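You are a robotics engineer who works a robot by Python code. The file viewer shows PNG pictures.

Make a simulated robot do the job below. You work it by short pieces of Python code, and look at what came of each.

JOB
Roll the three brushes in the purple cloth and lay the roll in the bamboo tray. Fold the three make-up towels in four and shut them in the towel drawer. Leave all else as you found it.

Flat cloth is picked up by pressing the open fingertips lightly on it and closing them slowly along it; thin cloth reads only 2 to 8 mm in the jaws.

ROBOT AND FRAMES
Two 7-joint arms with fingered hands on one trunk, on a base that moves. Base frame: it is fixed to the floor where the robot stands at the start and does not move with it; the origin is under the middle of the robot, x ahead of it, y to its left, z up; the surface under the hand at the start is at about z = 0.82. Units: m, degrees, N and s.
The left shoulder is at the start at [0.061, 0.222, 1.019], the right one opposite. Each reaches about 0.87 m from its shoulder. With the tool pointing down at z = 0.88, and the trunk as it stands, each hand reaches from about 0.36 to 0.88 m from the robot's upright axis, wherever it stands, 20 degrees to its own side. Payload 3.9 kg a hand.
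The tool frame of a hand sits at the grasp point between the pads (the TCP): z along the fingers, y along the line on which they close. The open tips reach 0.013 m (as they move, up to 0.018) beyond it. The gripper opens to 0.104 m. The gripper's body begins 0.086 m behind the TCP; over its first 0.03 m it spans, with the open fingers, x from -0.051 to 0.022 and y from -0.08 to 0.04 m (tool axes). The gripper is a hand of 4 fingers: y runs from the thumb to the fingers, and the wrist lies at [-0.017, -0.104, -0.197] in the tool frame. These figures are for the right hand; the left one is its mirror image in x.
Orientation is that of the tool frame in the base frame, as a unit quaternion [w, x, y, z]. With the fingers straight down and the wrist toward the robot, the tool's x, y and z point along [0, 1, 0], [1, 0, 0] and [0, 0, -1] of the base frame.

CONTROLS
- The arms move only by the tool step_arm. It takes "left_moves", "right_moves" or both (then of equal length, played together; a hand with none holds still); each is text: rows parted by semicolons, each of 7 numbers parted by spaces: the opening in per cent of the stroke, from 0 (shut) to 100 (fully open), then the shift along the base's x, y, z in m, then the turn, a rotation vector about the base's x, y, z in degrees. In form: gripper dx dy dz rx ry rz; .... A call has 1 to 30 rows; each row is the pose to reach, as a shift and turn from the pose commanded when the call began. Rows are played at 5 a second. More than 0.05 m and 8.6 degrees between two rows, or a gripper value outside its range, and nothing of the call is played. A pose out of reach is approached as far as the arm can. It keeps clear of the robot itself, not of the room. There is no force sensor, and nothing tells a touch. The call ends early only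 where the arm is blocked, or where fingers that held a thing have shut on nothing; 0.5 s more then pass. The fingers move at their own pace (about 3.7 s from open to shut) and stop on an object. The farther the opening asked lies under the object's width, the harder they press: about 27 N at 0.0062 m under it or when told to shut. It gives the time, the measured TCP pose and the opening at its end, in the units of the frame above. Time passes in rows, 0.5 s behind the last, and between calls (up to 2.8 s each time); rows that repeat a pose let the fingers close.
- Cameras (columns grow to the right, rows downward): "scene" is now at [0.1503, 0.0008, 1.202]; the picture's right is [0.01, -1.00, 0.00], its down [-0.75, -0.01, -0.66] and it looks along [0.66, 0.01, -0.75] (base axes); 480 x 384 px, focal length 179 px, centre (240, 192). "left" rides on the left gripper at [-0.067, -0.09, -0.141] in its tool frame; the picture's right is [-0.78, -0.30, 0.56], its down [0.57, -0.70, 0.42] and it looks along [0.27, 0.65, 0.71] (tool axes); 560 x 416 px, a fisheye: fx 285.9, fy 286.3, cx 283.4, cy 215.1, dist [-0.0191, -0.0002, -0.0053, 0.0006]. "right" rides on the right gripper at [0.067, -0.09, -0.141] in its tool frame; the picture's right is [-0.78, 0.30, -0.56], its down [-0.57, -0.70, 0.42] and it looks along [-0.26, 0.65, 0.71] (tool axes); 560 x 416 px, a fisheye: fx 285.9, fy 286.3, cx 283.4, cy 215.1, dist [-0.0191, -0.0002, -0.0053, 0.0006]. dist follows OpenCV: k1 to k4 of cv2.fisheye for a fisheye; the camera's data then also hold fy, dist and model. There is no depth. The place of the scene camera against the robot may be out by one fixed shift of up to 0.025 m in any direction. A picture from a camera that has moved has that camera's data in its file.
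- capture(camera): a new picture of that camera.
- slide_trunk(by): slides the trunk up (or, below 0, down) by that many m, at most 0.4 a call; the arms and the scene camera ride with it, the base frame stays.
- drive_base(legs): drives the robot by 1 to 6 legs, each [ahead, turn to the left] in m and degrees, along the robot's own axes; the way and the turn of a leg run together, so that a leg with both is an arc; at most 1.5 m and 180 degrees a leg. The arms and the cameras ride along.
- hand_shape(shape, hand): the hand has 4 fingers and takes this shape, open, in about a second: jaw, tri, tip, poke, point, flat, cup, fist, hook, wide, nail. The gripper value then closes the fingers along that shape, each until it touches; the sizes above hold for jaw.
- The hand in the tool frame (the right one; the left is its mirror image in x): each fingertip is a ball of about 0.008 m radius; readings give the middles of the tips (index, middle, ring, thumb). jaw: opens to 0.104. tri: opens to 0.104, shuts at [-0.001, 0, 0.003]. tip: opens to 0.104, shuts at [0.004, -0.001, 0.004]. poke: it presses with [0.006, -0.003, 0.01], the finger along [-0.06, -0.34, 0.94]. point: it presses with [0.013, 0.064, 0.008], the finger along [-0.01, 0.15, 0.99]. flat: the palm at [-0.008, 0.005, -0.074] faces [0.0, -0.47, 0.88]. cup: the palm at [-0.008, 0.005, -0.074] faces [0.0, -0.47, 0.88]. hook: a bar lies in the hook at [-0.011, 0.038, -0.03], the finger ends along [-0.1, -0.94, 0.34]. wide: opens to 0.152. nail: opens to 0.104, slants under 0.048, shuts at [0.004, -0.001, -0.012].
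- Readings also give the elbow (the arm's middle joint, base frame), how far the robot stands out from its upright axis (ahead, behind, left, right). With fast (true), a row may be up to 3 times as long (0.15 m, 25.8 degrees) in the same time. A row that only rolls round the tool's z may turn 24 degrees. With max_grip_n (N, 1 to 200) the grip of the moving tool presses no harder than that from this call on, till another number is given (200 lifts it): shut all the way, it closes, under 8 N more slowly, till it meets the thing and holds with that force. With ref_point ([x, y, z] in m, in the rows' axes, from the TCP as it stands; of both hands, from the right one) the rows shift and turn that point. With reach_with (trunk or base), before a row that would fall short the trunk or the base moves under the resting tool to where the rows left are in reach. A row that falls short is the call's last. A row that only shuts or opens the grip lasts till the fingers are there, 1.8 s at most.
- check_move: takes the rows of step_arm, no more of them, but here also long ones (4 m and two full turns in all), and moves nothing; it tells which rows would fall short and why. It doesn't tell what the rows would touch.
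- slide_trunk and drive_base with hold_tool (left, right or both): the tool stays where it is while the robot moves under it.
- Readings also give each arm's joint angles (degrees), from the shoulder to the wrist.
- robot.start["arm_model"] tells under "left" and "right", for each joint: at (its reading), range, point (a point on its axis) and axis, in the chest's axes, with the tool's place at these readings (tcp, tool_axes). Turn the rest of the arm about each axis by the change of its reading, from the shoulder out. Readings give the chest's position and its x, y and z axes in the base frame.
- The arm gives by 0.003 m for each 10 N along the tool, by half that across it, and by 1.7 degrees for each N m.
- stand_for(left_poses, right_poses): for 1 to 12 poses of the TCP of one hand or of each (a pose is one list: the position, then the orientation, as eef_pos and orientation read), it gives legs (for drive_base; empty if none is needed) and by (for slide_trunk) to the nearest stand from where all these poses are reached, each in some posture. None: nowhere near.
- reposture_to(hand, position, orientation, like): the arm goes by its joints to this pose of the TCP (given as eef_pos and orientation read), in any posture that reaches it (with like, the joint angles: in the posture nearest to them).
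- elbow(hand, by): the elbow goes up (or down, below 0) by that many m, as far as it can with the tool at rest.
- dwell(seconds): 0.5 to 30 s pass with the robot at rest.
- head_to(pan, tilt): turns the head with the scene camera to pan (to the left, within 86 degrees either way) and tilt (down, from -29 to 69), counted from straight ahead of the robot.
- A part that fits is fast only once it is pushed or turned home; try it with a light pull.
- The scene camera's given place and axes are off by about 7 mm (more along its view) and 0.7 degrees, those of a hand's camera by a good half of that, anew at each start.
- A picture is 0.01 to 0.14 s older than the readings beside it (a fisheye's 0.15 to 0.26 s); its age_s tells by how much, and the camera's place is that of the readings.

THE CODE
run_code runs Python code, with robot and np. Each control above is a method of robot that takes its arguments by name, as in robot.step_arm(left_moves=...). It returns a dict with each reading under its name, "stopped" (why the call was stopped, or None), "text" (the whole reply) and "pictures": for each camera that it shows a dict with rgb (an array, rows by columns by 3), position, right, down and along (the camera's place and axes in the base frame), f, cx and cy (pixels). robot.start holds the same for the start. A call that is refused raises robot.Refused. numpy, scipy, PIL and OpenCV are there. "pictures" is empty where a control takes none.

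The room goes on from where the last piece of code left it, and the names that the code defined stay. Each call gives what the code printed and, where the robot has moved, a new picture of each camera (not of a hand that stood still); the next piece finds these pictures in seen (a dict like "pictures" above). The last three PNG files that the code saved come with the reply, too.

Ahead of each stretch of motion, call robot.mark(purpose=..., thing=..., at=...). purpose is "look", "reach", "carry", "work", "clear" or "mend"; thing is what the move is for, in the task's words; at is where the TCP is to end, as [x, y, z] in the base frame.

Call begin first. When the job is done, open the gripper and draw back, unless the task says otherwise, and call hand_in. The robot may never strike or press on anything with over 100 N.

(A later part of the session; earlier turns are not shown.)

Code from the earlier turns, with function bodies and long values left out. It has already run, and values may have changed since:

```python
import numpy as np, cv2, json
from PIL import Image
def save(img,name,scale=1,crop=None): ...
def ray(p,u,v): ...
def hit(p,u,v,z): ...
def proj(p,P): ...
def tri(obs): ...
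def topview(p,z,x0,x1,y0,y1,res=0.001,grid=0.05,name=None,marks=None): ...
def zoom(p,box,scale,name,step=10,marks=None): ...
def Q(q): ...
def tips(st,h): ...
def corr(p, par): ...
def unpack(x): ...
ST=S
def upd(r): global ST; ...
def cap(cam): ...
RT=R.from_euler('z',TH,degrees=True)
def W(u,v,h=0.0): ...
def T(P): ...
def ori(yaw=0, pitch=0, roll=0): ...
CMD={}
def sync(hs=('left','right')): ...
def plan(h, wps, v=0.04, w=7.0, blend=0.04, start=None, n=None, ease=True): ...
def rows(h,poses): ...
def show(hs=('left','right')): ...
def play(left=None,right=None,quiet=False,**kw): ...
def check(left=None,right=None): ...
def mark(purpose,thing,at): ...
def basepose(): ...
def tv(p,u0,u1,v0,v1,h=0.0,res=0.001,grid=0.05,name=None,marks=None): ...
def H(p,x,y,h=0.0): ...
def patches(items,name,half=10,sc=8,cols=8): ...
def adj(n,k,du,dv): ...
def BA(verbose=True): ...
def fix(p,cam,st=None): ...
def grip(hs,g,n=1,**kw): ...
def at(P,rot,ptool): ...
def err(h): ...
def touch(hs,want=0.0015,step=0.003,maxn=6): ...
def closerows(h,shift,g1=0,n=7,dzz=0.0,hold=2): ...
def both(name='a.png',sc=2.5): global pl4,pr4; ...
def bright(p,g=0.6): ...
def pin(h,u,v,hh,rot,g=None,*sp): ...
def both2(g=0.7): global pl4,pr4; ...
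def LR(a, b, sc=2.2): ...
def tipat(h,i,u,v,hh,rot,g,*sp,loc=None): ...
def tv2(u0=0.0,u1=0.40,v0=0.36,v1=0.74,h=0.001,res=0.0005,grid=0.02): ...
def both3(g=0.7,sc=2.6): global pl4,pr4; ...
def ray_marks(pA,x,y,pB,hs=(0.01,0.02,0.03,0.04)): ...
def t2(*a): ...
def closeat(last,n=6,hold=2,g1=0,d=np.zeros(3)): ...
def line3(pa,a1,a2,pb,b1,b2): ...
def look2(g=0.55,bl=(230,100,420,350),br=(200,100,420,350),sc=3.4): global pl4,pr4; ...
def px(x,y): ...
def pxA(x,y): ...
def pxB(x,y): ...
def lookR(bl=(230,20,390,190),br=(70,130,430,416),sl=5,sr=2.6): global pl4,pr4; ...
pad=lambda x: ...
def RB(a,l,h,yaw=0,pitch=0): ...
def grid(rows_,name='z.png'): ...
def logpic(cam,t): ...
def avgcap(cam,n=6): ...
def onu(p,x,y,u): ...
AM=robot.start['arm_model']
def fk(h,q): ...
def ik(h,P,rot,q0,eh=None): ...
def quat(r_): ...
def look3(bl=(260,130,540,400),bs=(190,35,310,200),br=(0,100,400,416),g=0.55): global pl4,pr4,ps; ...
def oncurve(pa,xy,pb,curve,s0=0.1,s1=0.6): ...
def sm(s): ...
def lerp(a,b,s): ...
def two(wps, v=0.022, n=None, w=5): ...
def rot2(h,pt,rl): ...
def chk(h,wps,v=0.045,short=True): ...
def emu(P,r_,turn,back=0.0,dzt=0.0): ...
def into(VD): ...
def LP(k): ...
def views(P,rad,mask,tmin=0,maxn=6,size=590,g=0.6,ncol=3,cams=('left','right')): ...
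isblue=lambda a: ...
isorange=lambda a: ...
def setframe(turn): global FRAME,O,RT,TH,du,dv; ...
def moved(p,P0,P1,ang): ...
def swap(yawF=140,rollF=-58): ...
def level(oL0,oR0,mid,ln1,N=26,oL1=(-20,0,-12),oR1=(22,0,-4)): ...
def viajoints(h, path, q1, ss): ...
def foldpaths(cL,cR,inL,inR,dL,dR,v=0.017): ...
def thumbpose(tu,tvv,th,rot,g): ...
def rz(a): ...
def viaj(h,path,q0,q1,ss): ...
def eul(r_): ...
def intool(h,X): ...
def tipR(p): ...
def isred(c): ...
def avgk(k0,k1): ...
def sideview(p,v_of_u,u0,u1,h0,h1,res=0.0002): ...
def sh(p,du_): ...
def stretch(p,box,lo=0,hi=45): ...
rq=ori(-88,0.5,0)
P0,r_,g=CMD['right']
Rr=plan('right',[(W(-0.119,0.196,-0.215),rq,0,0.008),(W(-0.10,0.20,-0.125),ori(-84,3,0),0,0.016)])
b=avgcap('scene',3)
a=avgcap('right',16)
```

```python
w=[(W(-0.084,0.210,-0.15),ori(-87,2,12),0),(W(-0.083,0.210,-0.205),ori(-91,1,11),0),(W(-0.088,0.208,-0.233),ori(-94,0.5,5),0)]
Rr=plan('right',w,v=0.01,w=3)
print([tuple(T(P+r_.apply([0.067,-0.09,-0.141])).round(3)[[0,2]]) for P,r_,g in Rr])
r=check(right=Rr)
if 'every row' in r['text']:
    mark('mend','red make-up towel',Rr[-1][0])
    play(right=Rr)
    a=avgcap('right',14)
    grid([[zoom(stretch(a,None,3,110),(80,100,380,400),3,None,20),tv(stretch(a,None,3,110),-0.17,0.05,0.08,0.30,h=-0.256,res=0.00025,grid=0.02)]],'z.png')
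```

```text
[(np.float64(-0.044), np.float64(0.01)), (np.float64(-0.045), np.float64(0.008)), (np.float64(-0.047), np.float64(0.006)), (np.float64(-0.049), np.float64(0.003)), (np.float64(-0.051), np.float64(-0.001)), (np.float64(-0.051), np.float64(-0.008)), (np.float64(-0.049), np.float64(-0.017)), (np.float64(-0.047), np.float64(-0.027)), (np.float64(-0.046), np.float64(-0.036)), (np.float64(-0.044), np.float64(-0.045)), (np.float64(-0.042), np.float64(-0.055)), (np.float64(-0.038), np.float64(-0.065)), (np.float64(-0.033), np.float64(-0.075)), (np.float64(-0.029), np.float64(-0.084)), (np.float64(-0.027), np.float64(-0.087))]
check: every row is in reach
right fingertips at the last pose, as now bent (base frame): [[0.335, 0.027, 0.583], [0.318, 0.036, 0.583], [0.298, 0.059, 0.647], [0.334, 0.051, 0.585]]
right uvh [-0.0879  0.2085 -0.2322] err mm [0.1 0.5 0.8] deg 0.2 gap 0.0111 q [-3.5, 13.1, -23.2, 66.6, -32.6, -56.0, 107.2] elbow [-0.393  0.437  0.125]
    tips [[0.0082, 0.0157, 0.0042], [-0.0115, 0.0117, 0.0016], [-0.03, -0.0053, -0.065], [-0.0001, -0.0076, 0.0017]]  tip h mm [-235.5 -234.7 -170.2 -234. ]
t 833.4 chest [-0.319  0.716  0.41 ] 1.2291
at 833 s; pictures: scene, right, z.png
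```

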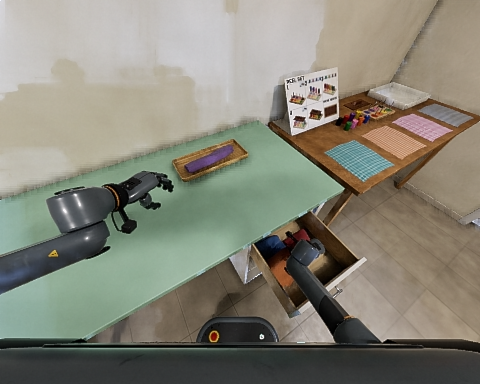

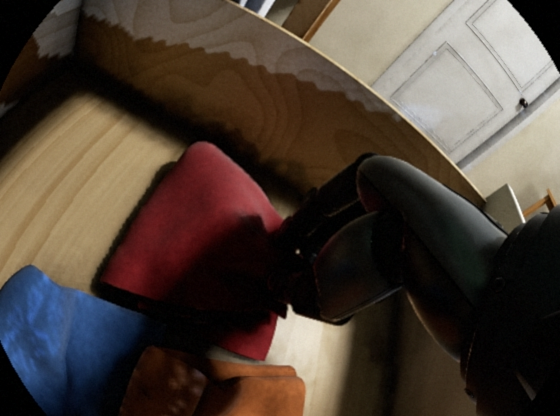

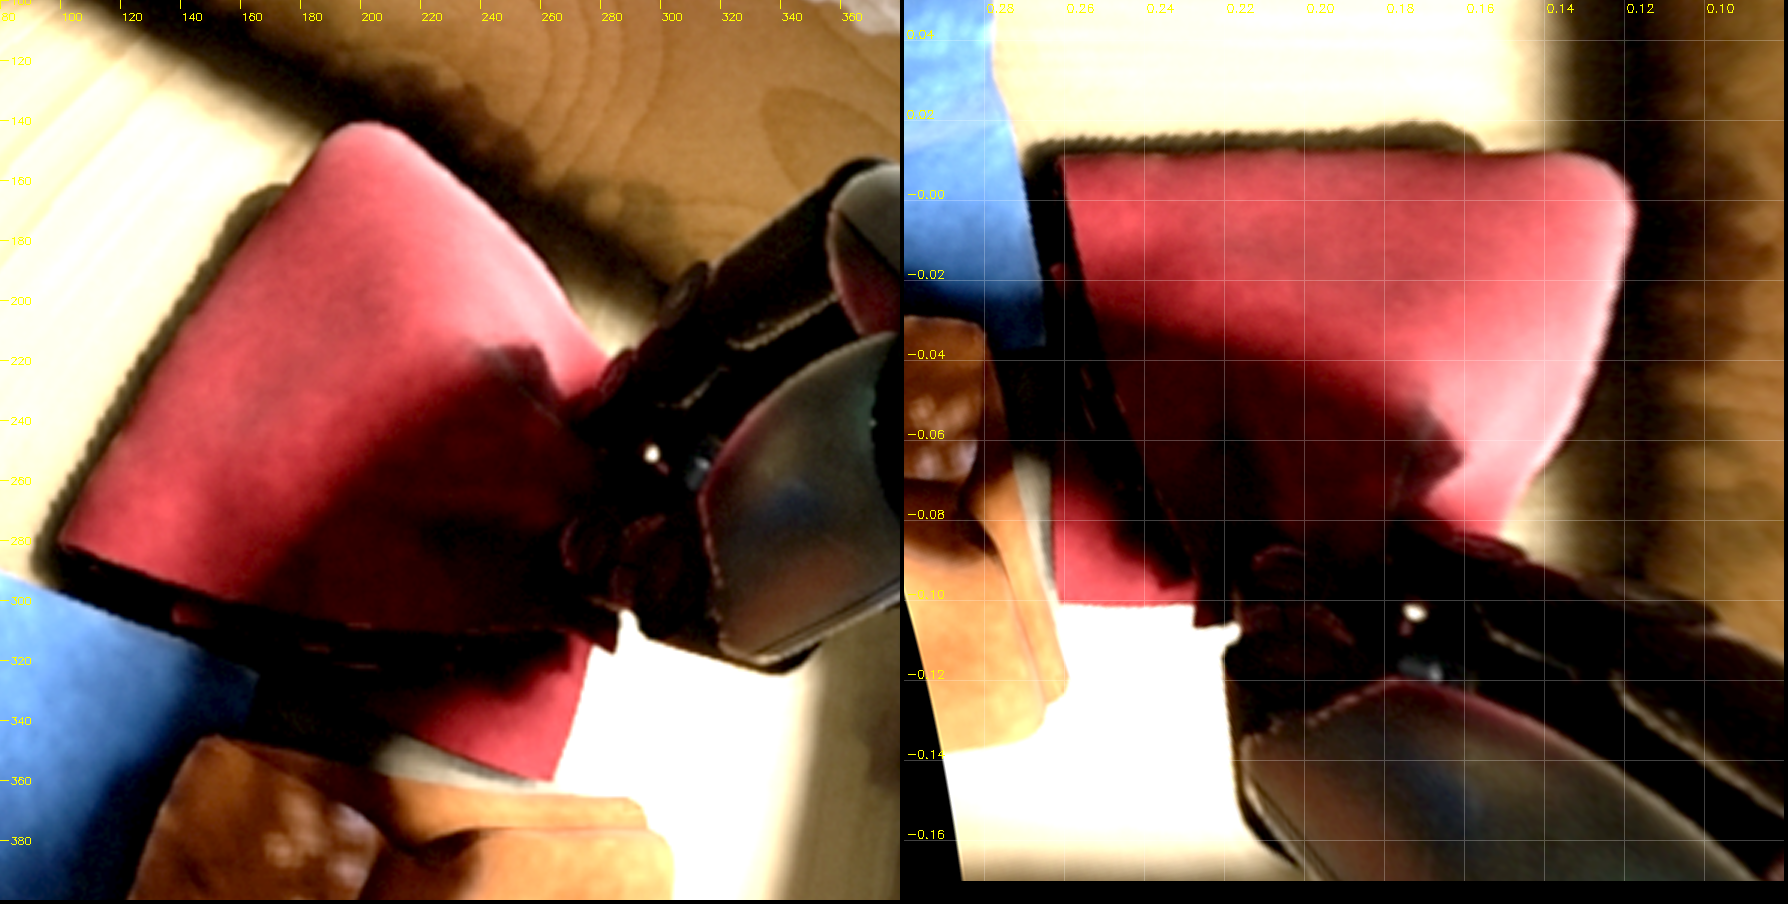

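```python
r1=ori(-94,0.5,5)
R1=plan('right',[(W(-0.088,0.209,-0.231),r1,16),(W(-0.088,0.209,-0.229),r1,52)],n=7)
R2=plan('right',[(W(-0.095,0.209,-0.205),ori(-92,1,6),52,0.01),(W(-0.125,0.215,-0.15),ori(-82,3,2),50)],start=R1[-1],v=0.02)
r=check(right=R1+R2)
if 'every row' in r['text']:
    mark('clear','red make-up towel',R2[-1][0])
    play(right=R1+R2)
    a=avgcap('right',14)
    grid([[zoom(bright(a,0.45),(40,100,340,400),3,None,20),tv(bright(a,0.45),-0.17,0.05,0.08,0.30,h=-0.254,res=0.00025,grid=0.02)]],'z.png')
```

```text
check: every row is in reach
right fingertips at the last pose, as now bent (base frame): [[0.303, 0.041, 0.666], [0.285, 0.046, 0.667], [0.264, 0.067, 0.732], [0.296, 0.066, 0.668]]
right uvh [-0.1246  0.2152 -0.15  ] err mm [0.4 0.2 0. ] deg 0.3 gap 0.0523 q [-16.6, 21.8, -23.5, 94.0, -28.9, -61.4, 90.1] elbow [-0.474  0.438  0.142]
    tips [[0.0101, 0.034, 0.0039], [-0.0107, 0.0336, 0.0043], [-0.0299, -0.0067, -0.0537], [0.0012, -0.0349, 0.0023]]  tip h mm [-151.8 -153.   -97.9 -154. ]
t 838.4 chest [-0.319  0.716  0.41 ] 1.2287
at 838 s; pictures: scene, right, z.png
```

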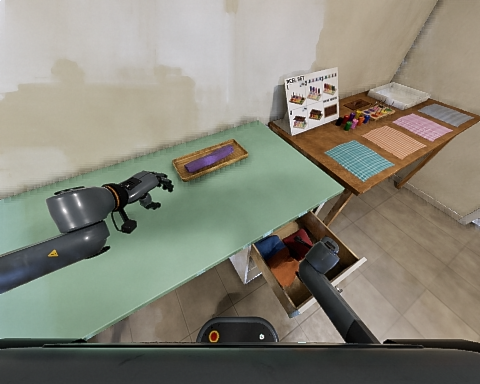

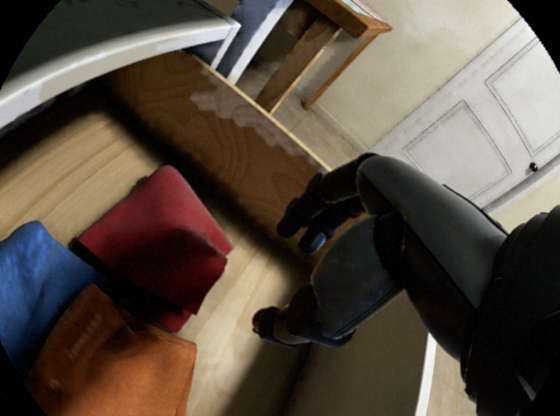

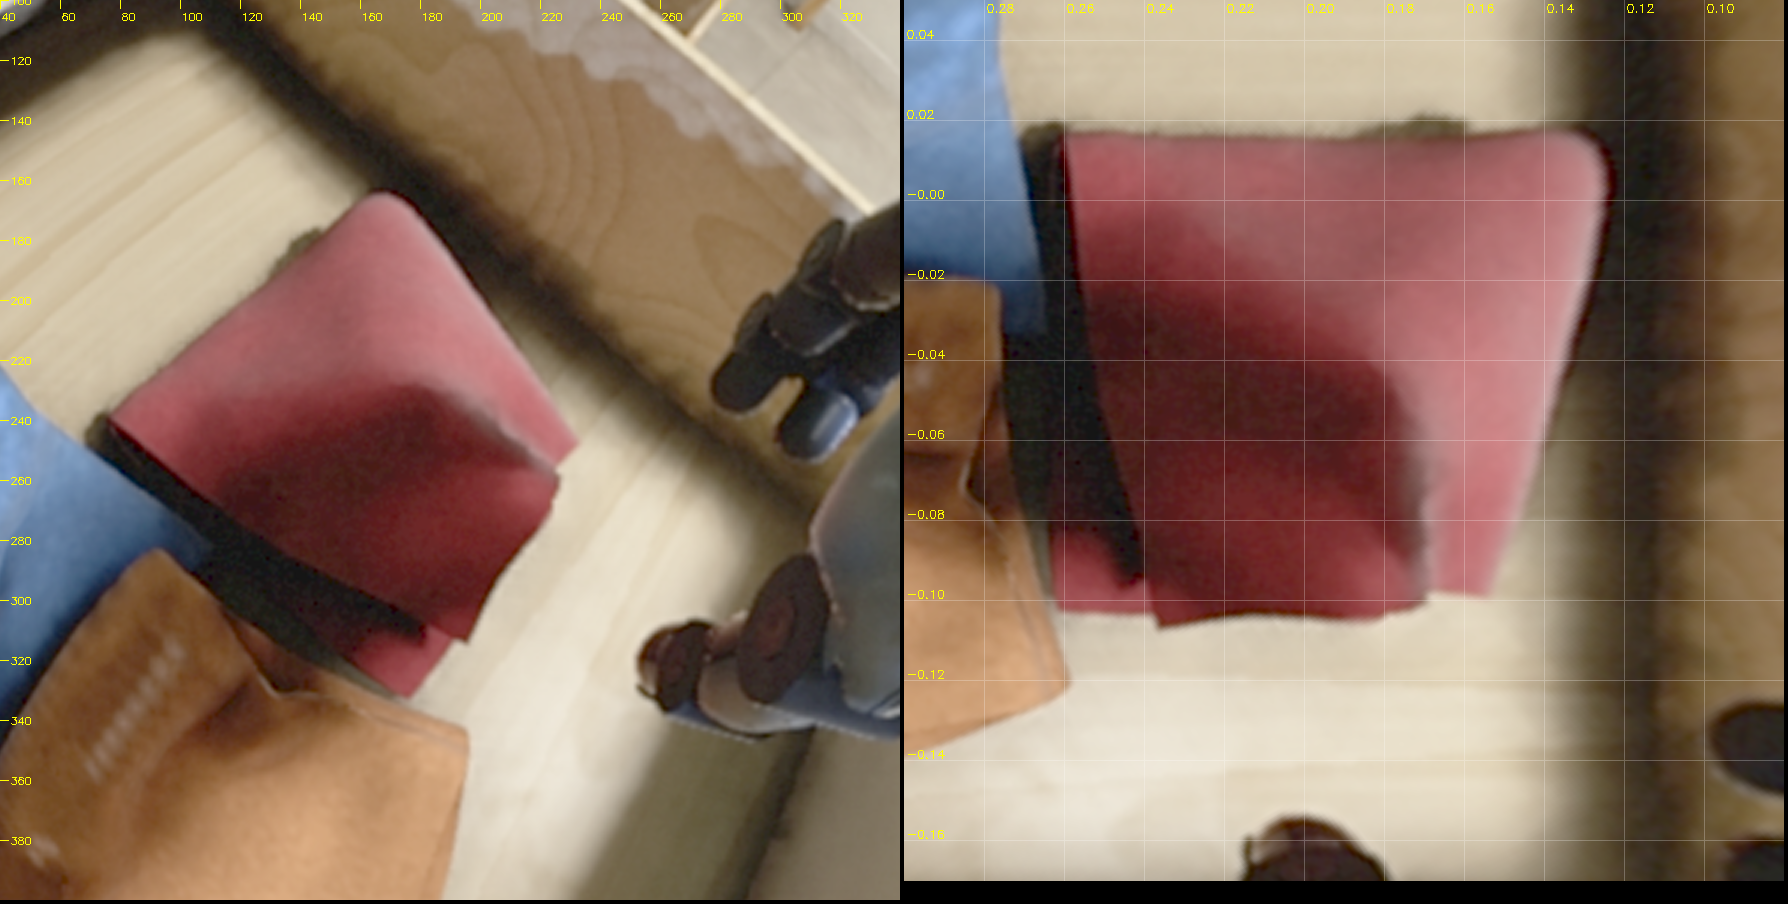

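```python
r1=ori(-87,0,7); Pc=np.array([-0.086,0.192])
R1=plan('right',[(W(-0.098,0.196,-0.185),r1,6),(W(*Pc,-0.205),r1,5,0.012),(W(*Pc,-0.230),r1,5,0.006)],v=0.02)
print([tuple(T(P+r_.apply([0.067,-0.09,-0.141])).round(3)[[0,2]]) for P,r_,g in R1][::2])
r=check(right=R1)
if 'every row' in r['text']:
    mark('mend','red make-up towel',R1[-1][0])
    play(right=R1)
    a=avgcap('right',14)
    grid([[zoom(stretch(a,None,3,110),(80,100,380,400),3,None,20),tv(stretch(a,None,3,110),-0.17,0.05,0.08,0.30,h=-0.252,res=0.00025,grid=0.02)]],'z.png')
```

```text
[(np.float64(-0.075), np.float64(-0.014)), (np.float64(-0.064), np.float64(-0.026)), (np.float64(-0.052), np.float64(-0.04)), (np.float64(-0.042), np.float64(-0.058)), (np.float64(-0.041), np.float64(-0.07)), (np.float64(-0.041), np.float64(-0.08))]
check: every row is in reach
right fingertips at the last pose, as now bent (base frame): [[0.337, -0.006, 0.586], [0.316, -0.004, 0.584], [0.295, 0.04, 0.639], [0.335, 0.063, 0.586]]
right uvh [-0.0849  0.1919 -0.2298] err mm [ 1.1 -0.1  0.2] deg 0.3 gap 0.0029 q [-4.4, 15.9, -22.0, 67.8, -30.0, -48.6, 101.4] elbow [-0.404  0.427  0.128]
    tips [[0.0071, 0.0073, 0.0036], [-0.0114, 0.0059, 0.0021], [-0.0299, -0.0055, -0.0623], [0.0001, -0.0074, 0.0015]]  tip h mm [-232.5 -233.3 -171.8 -231.3]
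t 841.2 chest [-0.319  0.716  0.41 ] 1.2287
at 841 s; pictures: scene, right, z.png
```

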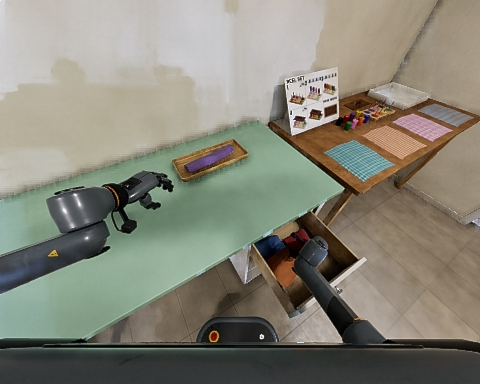

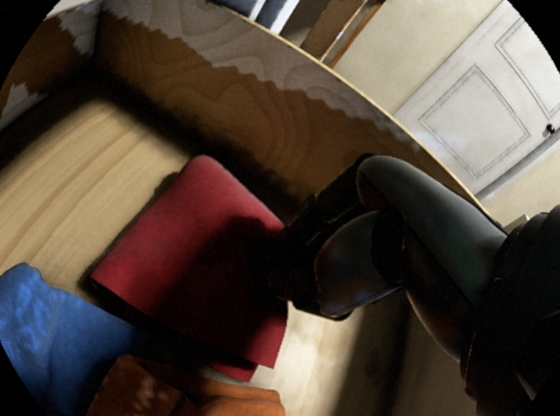

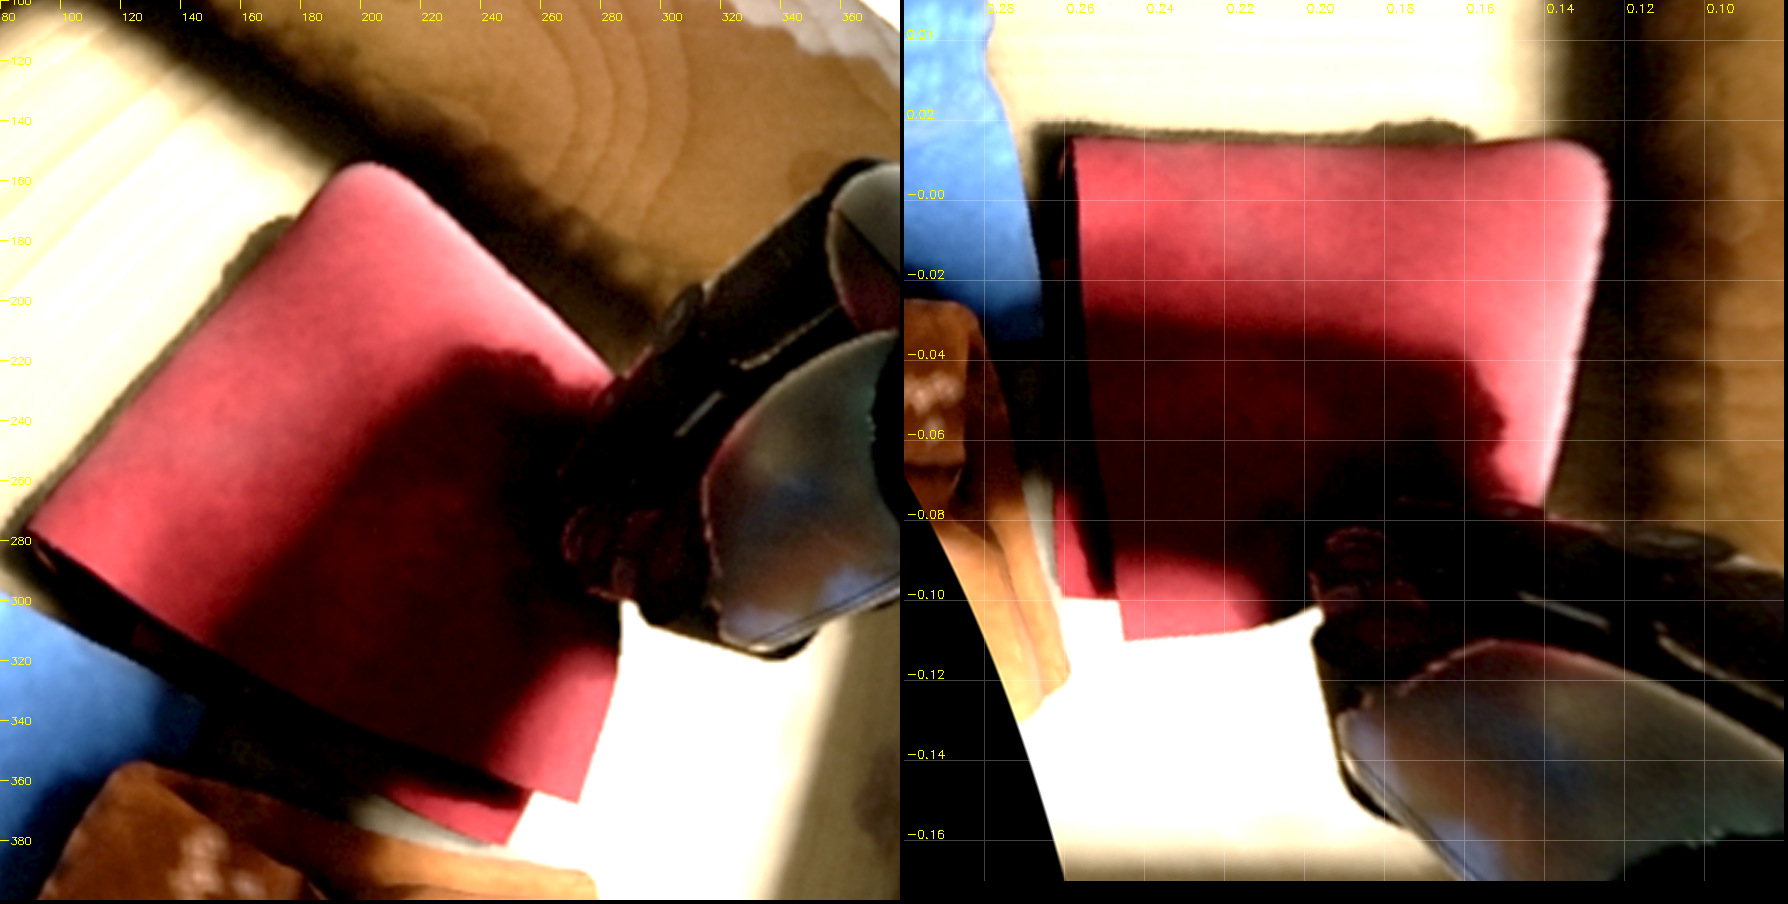

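```python
import inspect
ps=cap('scene'); pr=cap('right'); show()
print(ST['robot x, y, heading'], ST['head pan, tilt'], ST['stands out'])
a=np.array(Image.fromarray(ps['rgb']).resize((960,768),Image.LANCZOS)); b=np.array(Image.fromarray(pr['rgb']).resize((1008,749),Image.LANCZOS))
grid([[a,b]],'z.png')
```

```text
left uvh [0.2058 0.6768 0.14  ] err mm [0.2 0.3 0. ] deg 0.1 gap 0.0412 q [-17.7, 82.3, -17.4, 138.5, 9.7, -29.9, 57.4] elbow [-0.016  1.128  0.361]
    tips [[-0.009, 0.0278, 0.0037], [0.0109, 0.0281, 0.0034], [0.0326, 0.0292, 0.0007], [0.0004, -0.029, 0.0018]]  tip h mm [145.  146.4 150.4 129. ]
right uvh [-0.0849  0.1919 -0.2298] err mm [ 1.1 -0.1  0.2] deg 0.3 gap 0.0029 q [-4.4, 15.9, -22.0, 67.8, -30.0, -48.6, 101.4] elbow [-0.404  0.427  0.128]
    tips [[0.0071, 0.0073, 0.0036], [-0.0114, 0.0059, 0.0021], [-0.0299, -0.0055, -0.0623], [0.0001, -0.0074, 0.0015]]  tip h mm [-232.5 -233.3 -171.8 -231.3]
t 841.2 chest [-0.319  0.716  0.41 ] 1.2287
[0.1886, 0.5838, -40.2] [0.1, 49.9] [0.53, 0.24, 0.58, 0.39]
at 841 s; pictures: z.png
```

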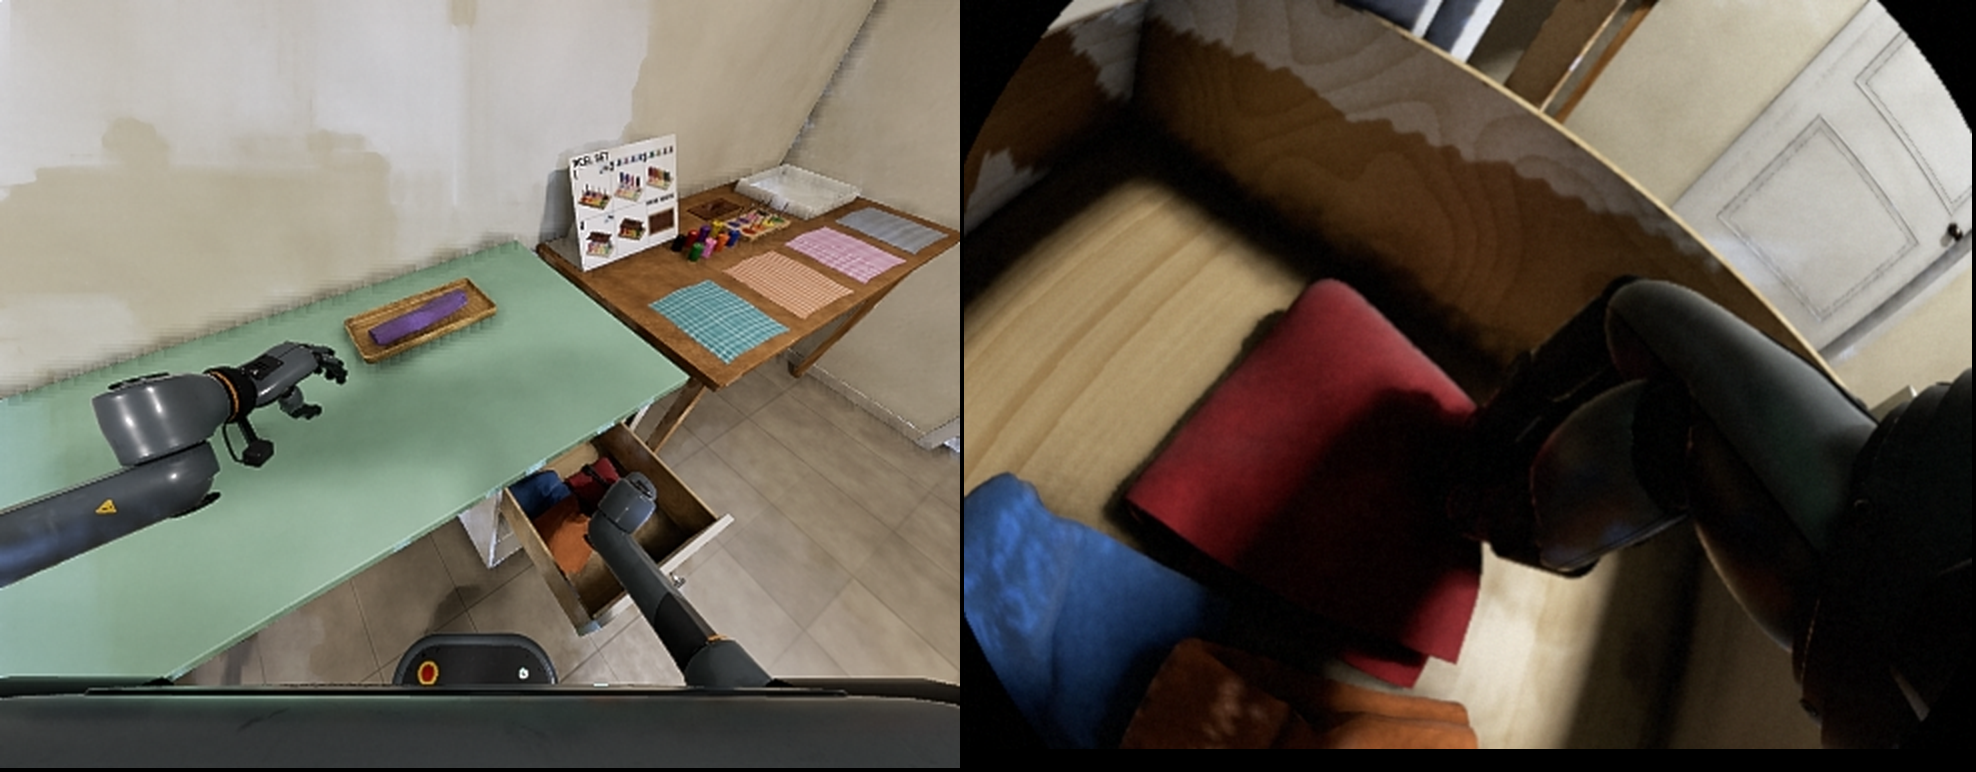

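```python
wps=[(W(-0.092,0.197,-0.20),ori(-87,0,7),10,0.02),(W(-0.125,0.215,-0.15),ori(-82,3,2),20,0.035)]
print(chk('right',wps))
mark('clear','red make-up towel',W(-0.125,0.215,-0.15))
play(right=plan('right',wps))
ps=cap('scene'); pr=cap('right')
a=np.array(Image.fromarray(ps['rgb'][190:340,230:390]).resize((800,750),Image.LANCZOS)); b=np.array(Image.fromarray(pr['rgb']).resize((1008,749),Image.LANCZOS))
grid([[a,b]],'z.png')
```

```text
(5, 'every row is in reach')
right uvh [-0.1243  0.2155 -0.1503] err mm [ 0.7  0.5 -0.3] deg 0.2 gap 0.0193 q [-16.7, 21.1, -23.1, 93.7, -29.4, -61.1, 89.7] elbow [-0.474  0.441  0.141]
    tips [[0.0073, 0.0177, 0.0041], [-0.0114, 0.0173, 0.0037], [-0.0295, -0.0071, -0.0539], [0.0009, -0.0186, 0.0024]]  tip h mm [-153.2 -153.5  -98.  -153.6]
t 842.7 chest [-0.319  0.716  0.41 ] 1.2292
at 843 s; pictures: scene, right, z.png
```

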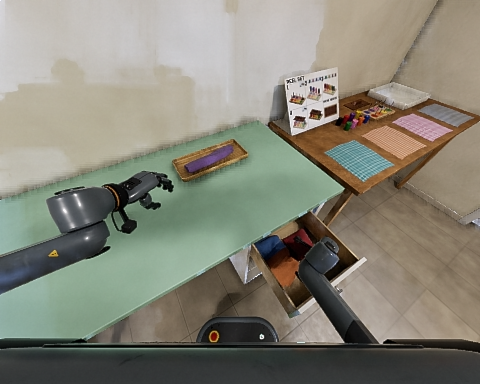

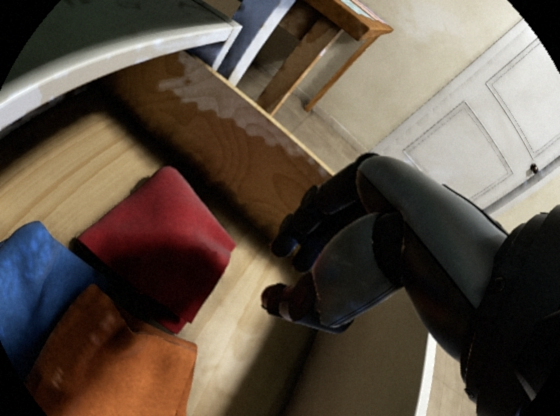

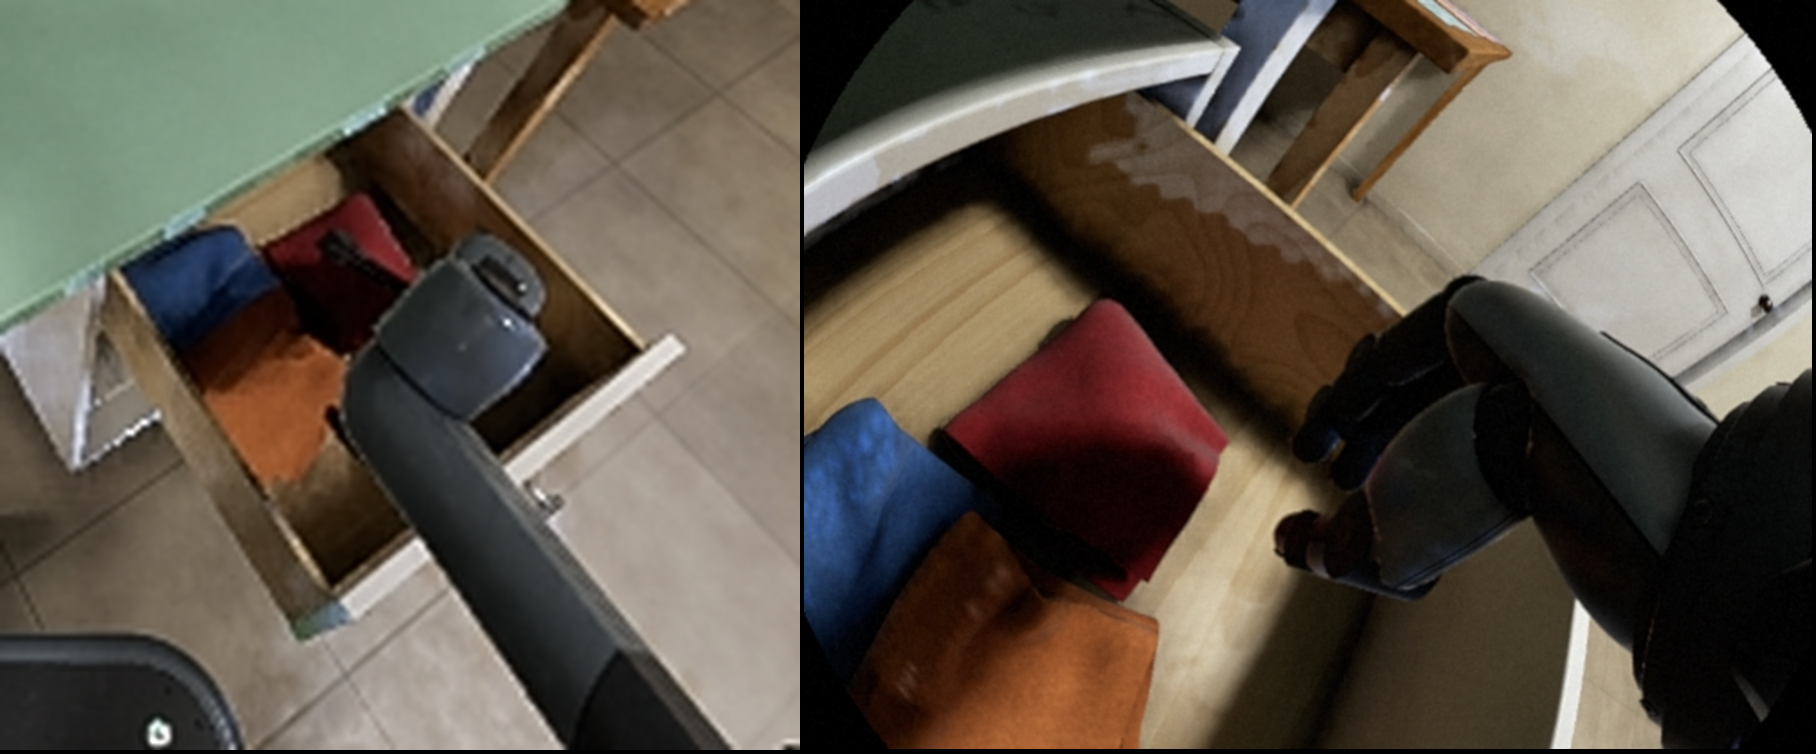

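```python
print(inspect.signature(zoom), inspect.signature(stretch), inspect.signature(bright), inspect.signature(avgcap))
pr=avgcap('right')
def gam(x,g=0.5): return (255*(np.clip(x,0,255)/255.)**g).astype(np.uint8)
c=gam(np.array(pr['rgb'])[140:400,0:280]); c=np.array(Image.fromarray(c).resize((980,910),Image.BICUBIC))
t=gam(np.array(tv(pr,-0.2,0.1,0.08,0.44,h=-0.25,res=0.0004)))
grid([[c,t]],'z.png')
```

```text
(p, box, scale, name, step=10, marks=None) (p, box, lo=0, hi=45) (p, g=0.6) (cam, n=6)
at 843 s; pictures: z.png
```

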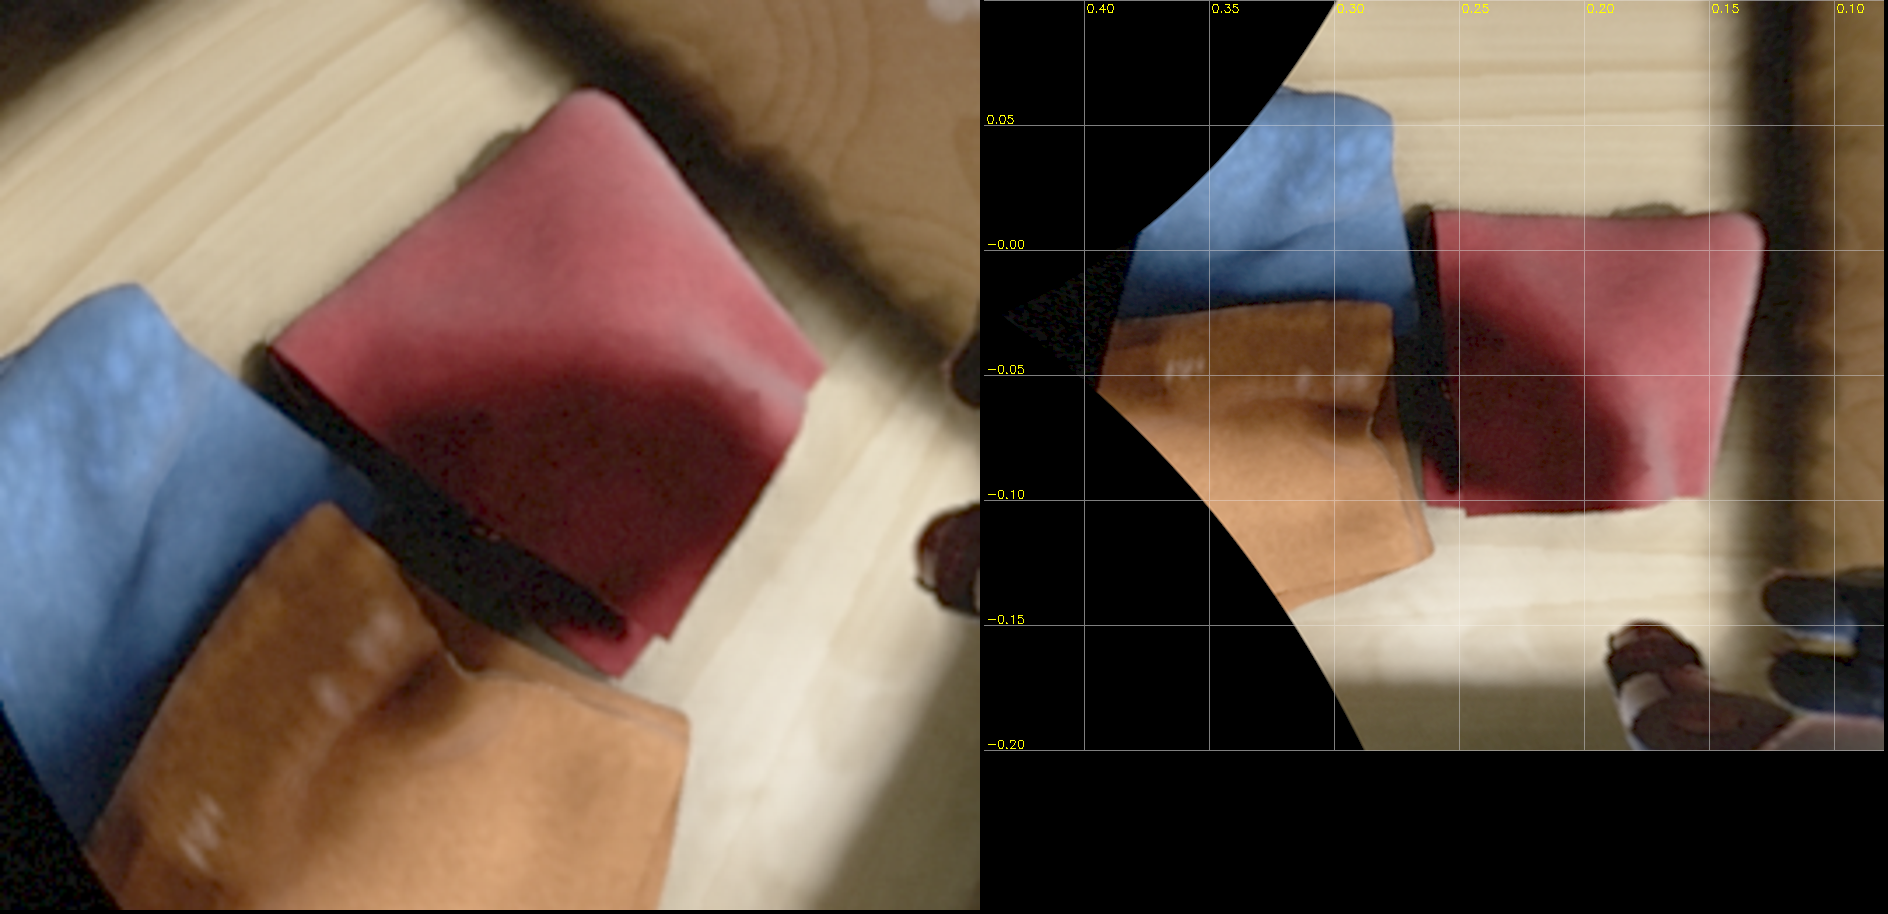

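```python
q0=np.array(ST['right_joint angles'],float)
print(np.array(AM['right']['range']).T)
for o in [(0,45,0),(-20,45,0),(-40,45,0),(-40,30,20),(-60,20,35),(-80,5,45),(-60,30,30),(-45,15,30),(-80,20,45)]:
    r_=ori(*o); z=RT.inv().apply(r_.apply([0,0,1]))
    print(o,'z',z.round(2))
    q=q0.copy()
    for u in (-0.30,-0.2,-0.1,0.02):
        q,e,a,el=ik('right',W(u,0.265,-0.18),r_,q)
        print('   ',u,q.round(0),round(e*1000,1),round(a,1),el.round(2))
```

```text
[[ -66.  -23. -147.    2. -164. -115. -172.]
 [ 170.  147.  147.  144.  164.  115.  172.]]
(0, 45, 0) z [ 0.71  0.   -0.71]
    -0.3 [  19.   57. -127.   56.  -90.  -90.  171.] 5.8 13.0 [-0.43  0.26  0.24]
    -0.2 [  26.   55. -121.   60.  -90.  -81.  171.] 4.6 10.9 [-0.4   0.25  0.24]
    -0.1 [  30.   51. -114.   59.  -90.  -70.  171.] 4.1 10.3 [-0.36  0.25  0.24]
    0.02 [  34.   42. -104.   51.  -90.  -56.  171.] 4.8 11.4 [-0.32  0.27  0.22]
(-20, 45, 0) z [ 0.66 -0.24 -0.71]
    -0.3 [   4.   59. -101.   61.  -90.  -85.  171.] 3.2 7.4 [-0.48  0.28  0.24]
    -0.2 [ 10.  56. -98.  62. -90. -77. 171.] 1.3 3.3 [-0.45  0.28  0.23]
    -0.1 [ 16.  49. -93.  59. -90. -68. 171.] 0.3 0.7 [-0.41  0.28  0.21]
    0.02 [ 23.  38. -88.  48. -90. -58. 171.] 0.1 0.2 [-0.34  0.3   0.19]
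(-40, 45, 0) z [ 0.54 -0.45 -0.71]
    -0.3 [-11.  54. -77.  63. -90. -82. 171.] 0.3 0.8 [-0.52  0.33  0.22]
    -0.2 [ -5.  50. -75.  66. -87. -75. 163.] 0.0 0.0 [-0.49  0.32  0.2 ]
    -0.1 [  3.  42. -73.  63. -84. -69. 157.] 0.0 0.0 [-0.44  0.33  0.18]
    0.02 [ 14.  30. -71.  50. -80. -61. 153.] 0.0 0.0 [-0.36  0.35  0.16]
(-40, 30, 20) z [ 0.57 -0.09 -0.81]
    -0.3 [-24.  62. -57.  82. -90. -55. 171.] 4.6 13.7 [-0.57  0.33  0.27]
    -0.2 [-16.  56. -56.  80. -90. -49. 171.] 2.4 7.3 [-0.53  0.32  0.23]
    -0.1 [ -6.  48. -56.  74. -90. -42. 171.] 0.8 2.4 [-0.48  0.32  0.2 ]
    0.02 [  7.  36. -56.  61. -88. -36. 168.] 0.0 0.0 [-0.4   0.33  0.17]
(-60, 20, 35) z [ 0.64 -0.03 -0.77]
    -0.3 [-44.  44. -24.  88. -90. -30. 171.] 5.3 16.9 [-0.61  0.43  0.25]
    -0.2 [-32.  40. -28.  84. -90. -30. 171.] 3.0 9.6 [-0.57  0.41  0.21]
    -0.1 [-19.  34. -32.  77. -90. -29. 171.] 1.3 3.9 [-0.51  0.4   0.17]
    0.02 [ -4.  24. -34.  62. -90. -28. 170.] 0.0 0.0 [-0.42  0.4   0.14]
(-80, 5, 45) z [ 0.71  0.04 -0.7 ]
    -0.3 [-49.  23.  -3.  90. -90.  -5. 171.] 5.0 16.0 [-0.6   0.52  0.22]
    -0.2 [-38.  22. -10.  86. -90. -11. 171.] 2.9 9.2 [-0.56  0.5   0.19]
    -0.1 [-26.  19. -16.  78. -90. -15. 171.] 1.2 3.9 [-0.51  0.47  0.15]
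    0.02 [ -9.  13. -19.  64. -90. -19. 171.] 0.0 0.1 [-0.42  0.45  0.13]
(-60, 30, 30) z [ 0.62 -0.22 -0.75]
    -0.3 [-38.  45. -35.  83. -90. -49. 171.] 4.8 14.6 [-0.6   0.41  0.24]
    -0.2 [-27.  40. -38.  79. -90. -47. 171.] 2.5 7.5 [-0.55  0.4   0.2 ]
    -0.1 [-15.  33. -40.  72. -90. -46. 171.] 0.7 2.0 [-0.49  0.4   0.16]
    0.02 [ -1.  21. -40.  57. -88. -44. 168.] 0.0 0.0 [-0.4   0.4   0.13]
(-45, 15, 30) z [ 0.52  0.16 -0.84]
    -0.3 [-45.  24.  -6.  81. -18.  26.  69.] 0.0 0.0 [-0.59  0.51  0.21]
    -0.2 [-36.  21. -10.  84. -20.  14.  70.] 0.0 0.0 [-0.55  0.5   0.18]
    -0.1 [-25.  16. -13.  81. -22.   4.  69.] 0.0 0.0 [-0.5   0.48  0.15]
    0.02 [ -9.   8. -13.  70. -23.  -2.  67.] 0.0 0.0 [-0.41  0.47  0.12]
(-80, 20, 45) z [ 0.71 -0.22 -0.66]
    -0.3 [-48.  23. -13.  88. -90. -29. 171.] 5.7 18.3 [-0.6   0.52  0.22]
    -0.2 [-36.  22. -19.  83. -90. -34. 171.] 3.7 11.6 [-0.55  0.5   0.18]
    -0.1 [-23.  17. -23.  74. -90. -37. 171.] 2.2 6.5 [-0.49  0.48  0.14]
    0.02 [ -6.   9. -25.  58. -90. -40. 171.] 1.3 3.4 [-0.39  0.46  0.12]
at 843 s; pictures: none, as the robot has not moved
```

```python
q1=np.array([-45,24,-6,81,-18,26,69.])
for o in [(0,45,0),(-15,45,0),(-15,42,10),(-25,40,15),(-30,35,25),(-20,50,10),(-10,43,5)]:
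    r_=ori(*o); z=RT.inv().apply(r_.apply([0,0,1]))
    print(o,'z',z.round(2),'y',RT.inv().apply(r_.apply([0,1,0])).round(2))
    q=q1.copy()
    for u in (-0.30,-0.2,-0.1,0.02):
        q,e,a,el=ik('right',W(u,0.265,-0.18),r_,q)
        print('   ',u,q.round(0),round(e*1000,1),round(a,1),el.round(2))
```

```text
(0, 45, 0) z [ 0.71  0.   -0.71] y [ 0.71 -0.    0.71]
    -0.3 [-28.  28.  -9.  48. -19.  75.  26.] 0.0 0.0 [-0.53  0.44  0.17]
    -0.2 [-23.  24. -10.  54. -22.  63.  28.] 0.0 0.0 [-0.51  0.44  0.16]
    -0.1 [-14.  20. -13.  54. -23.  54.  29.] 0.0 0.0 [-0.46  0.43  0.14]
    0.02 [  2.  14. -15.  42. -22.  47.  27.] 0.0 0.0 [-0.37  0.42  0.13]
(-15, 45, 0) z [ 0.68 -0.18 -0.71] y [ 0.68 -0.18  0.71]
    -0.3 [-34.  19.  -1.  58. -17.  65.  24.] 0.0 0.0 [-0.54  0.5   0.17]
    -0.2 [-29.  14.  -3.  63. -20.  53.  23.] 0.0 0.0 [-0.51  0.5   0.15]
    -0.1 [-20.   9.  -5.  62. -21.  44.  22.] 0.0 0.0 [-0.46  0.49  0.13]
    0.02 [ -5.   3.  -5.  52. -20.  37.  17.] 0.0 0.0 [-0.38  0.47  0.12]
(-15, 42, 10) z [ 0.68 -0.05 -0.73] y [ 0.69 -0.3   0.66]
    -0.3 [-34.  22.  -3.  58. -17.  62.  35.] 0.0 0.0 [-0.55  0.48  0.18]
    -0.2 [-29.  17.  -5.  64. -19.  50.  35.] 0.0 0.0 [-0.52  0.49  0.16]
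    -0.1 [-20.  13.  -8.  63. -21.  41.  34.] 0.0 0.0 [-0.47  0.48  0.14]
    0.02 [ -5.   6.  -8.  53. -20.  34.  31.] 0.0 0.0 [-0.38  0.46  0.12]
(-25, 40, 15) z [ 0.67 -0.09 -0.74] y [ 0.62 -0.47  0.62]
    -0.3 [-38.  16.  -0.  64. -15.  55.  39.] 0.0 0.0 [-0.55  0.51  0.18]
    -0.2 [-32.  12.  -2.  69. -18.  43.  37.] 0.0 0.0 [-0.52  0.52  0.16]
    -0.1 [-23.   6.  -4.  68. -19.  34.  35.] 0.0 0.0 [-0.46  0.51  0.13]
    0.02 [ -7.  -0.  -3.  58. -18.  27.  29.] 0.0 0.0 [-0.38  0.5   0.12]
(-30, 35, 25) z [ 0.67  0.01 -0.74] y [ 0.59 -0.62  0.52]
    -0.3 [-39.  18.  -2.  67. -14.  49.  50.] 0.0 0.0 [-0.56  0.51  0.18]
    -0.2 [-33.  13.  -4.  72. -17.  38.  49.] 0.0 0.0 [-0.52  0.51  0.16]
    -0.1 [-23.   8.  -5.  70. -18.  29.  47.] 0.0 0.0 [-0.47  0.51  0.14]
    0.02 [ -8.   1.  -4.  60. -18.  22.  41.] 0.0 0.0 [-0.38  0.49  0.12]
(-20, 50, 10) z [ 0.76 -0.16 -0.63] y [ 0.56 -0.34  0.75]
    -0.3 [-31.  17.  -2.  51. -11.  71.  29.] 0.0 0.0 [-0.53  0.49  0.16]
    -0.2 [-26.  12.  -3.  58. -13.  59.  28.] 0.0 0.0 [-0.49  0.5   0.15]
    -0.1 [-18.   7.  -4.  57. -14.  50.  25.] 0.0 0.0 [-0.44  0.5   0.13]
    0.02 [ -3.   1.  -4.  46. -12.  44.  19.] 0.0 0.0 [-0.36  0.48  0.12]
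(-10, 43, 5) z [ 0.68 -0.06 -0.73] y [ 0.71 -0.19  0.68]
    -0.3 [-33.  23.  -5.  56. -18.  66.  30.] 0.0 0.0 [-0.55  0.47  0.18]
    -0.2 [-27.  19.  -7.  62. -21.  54.  31.] 0.0 0.0 [-0.52  0.47  0.16]
    -0.1 [-19.  15.  -9.  61. -22.  44.  31.] 0.0 0.0 [-0.47  0.47  0.14]
    0.02 [ -3.   9. -10.  51. -21.  37.  28.] 0.0 0.0 [-0.38  0.45  0.12]
at 843 s; pictures: none, as the robot has not moved
```

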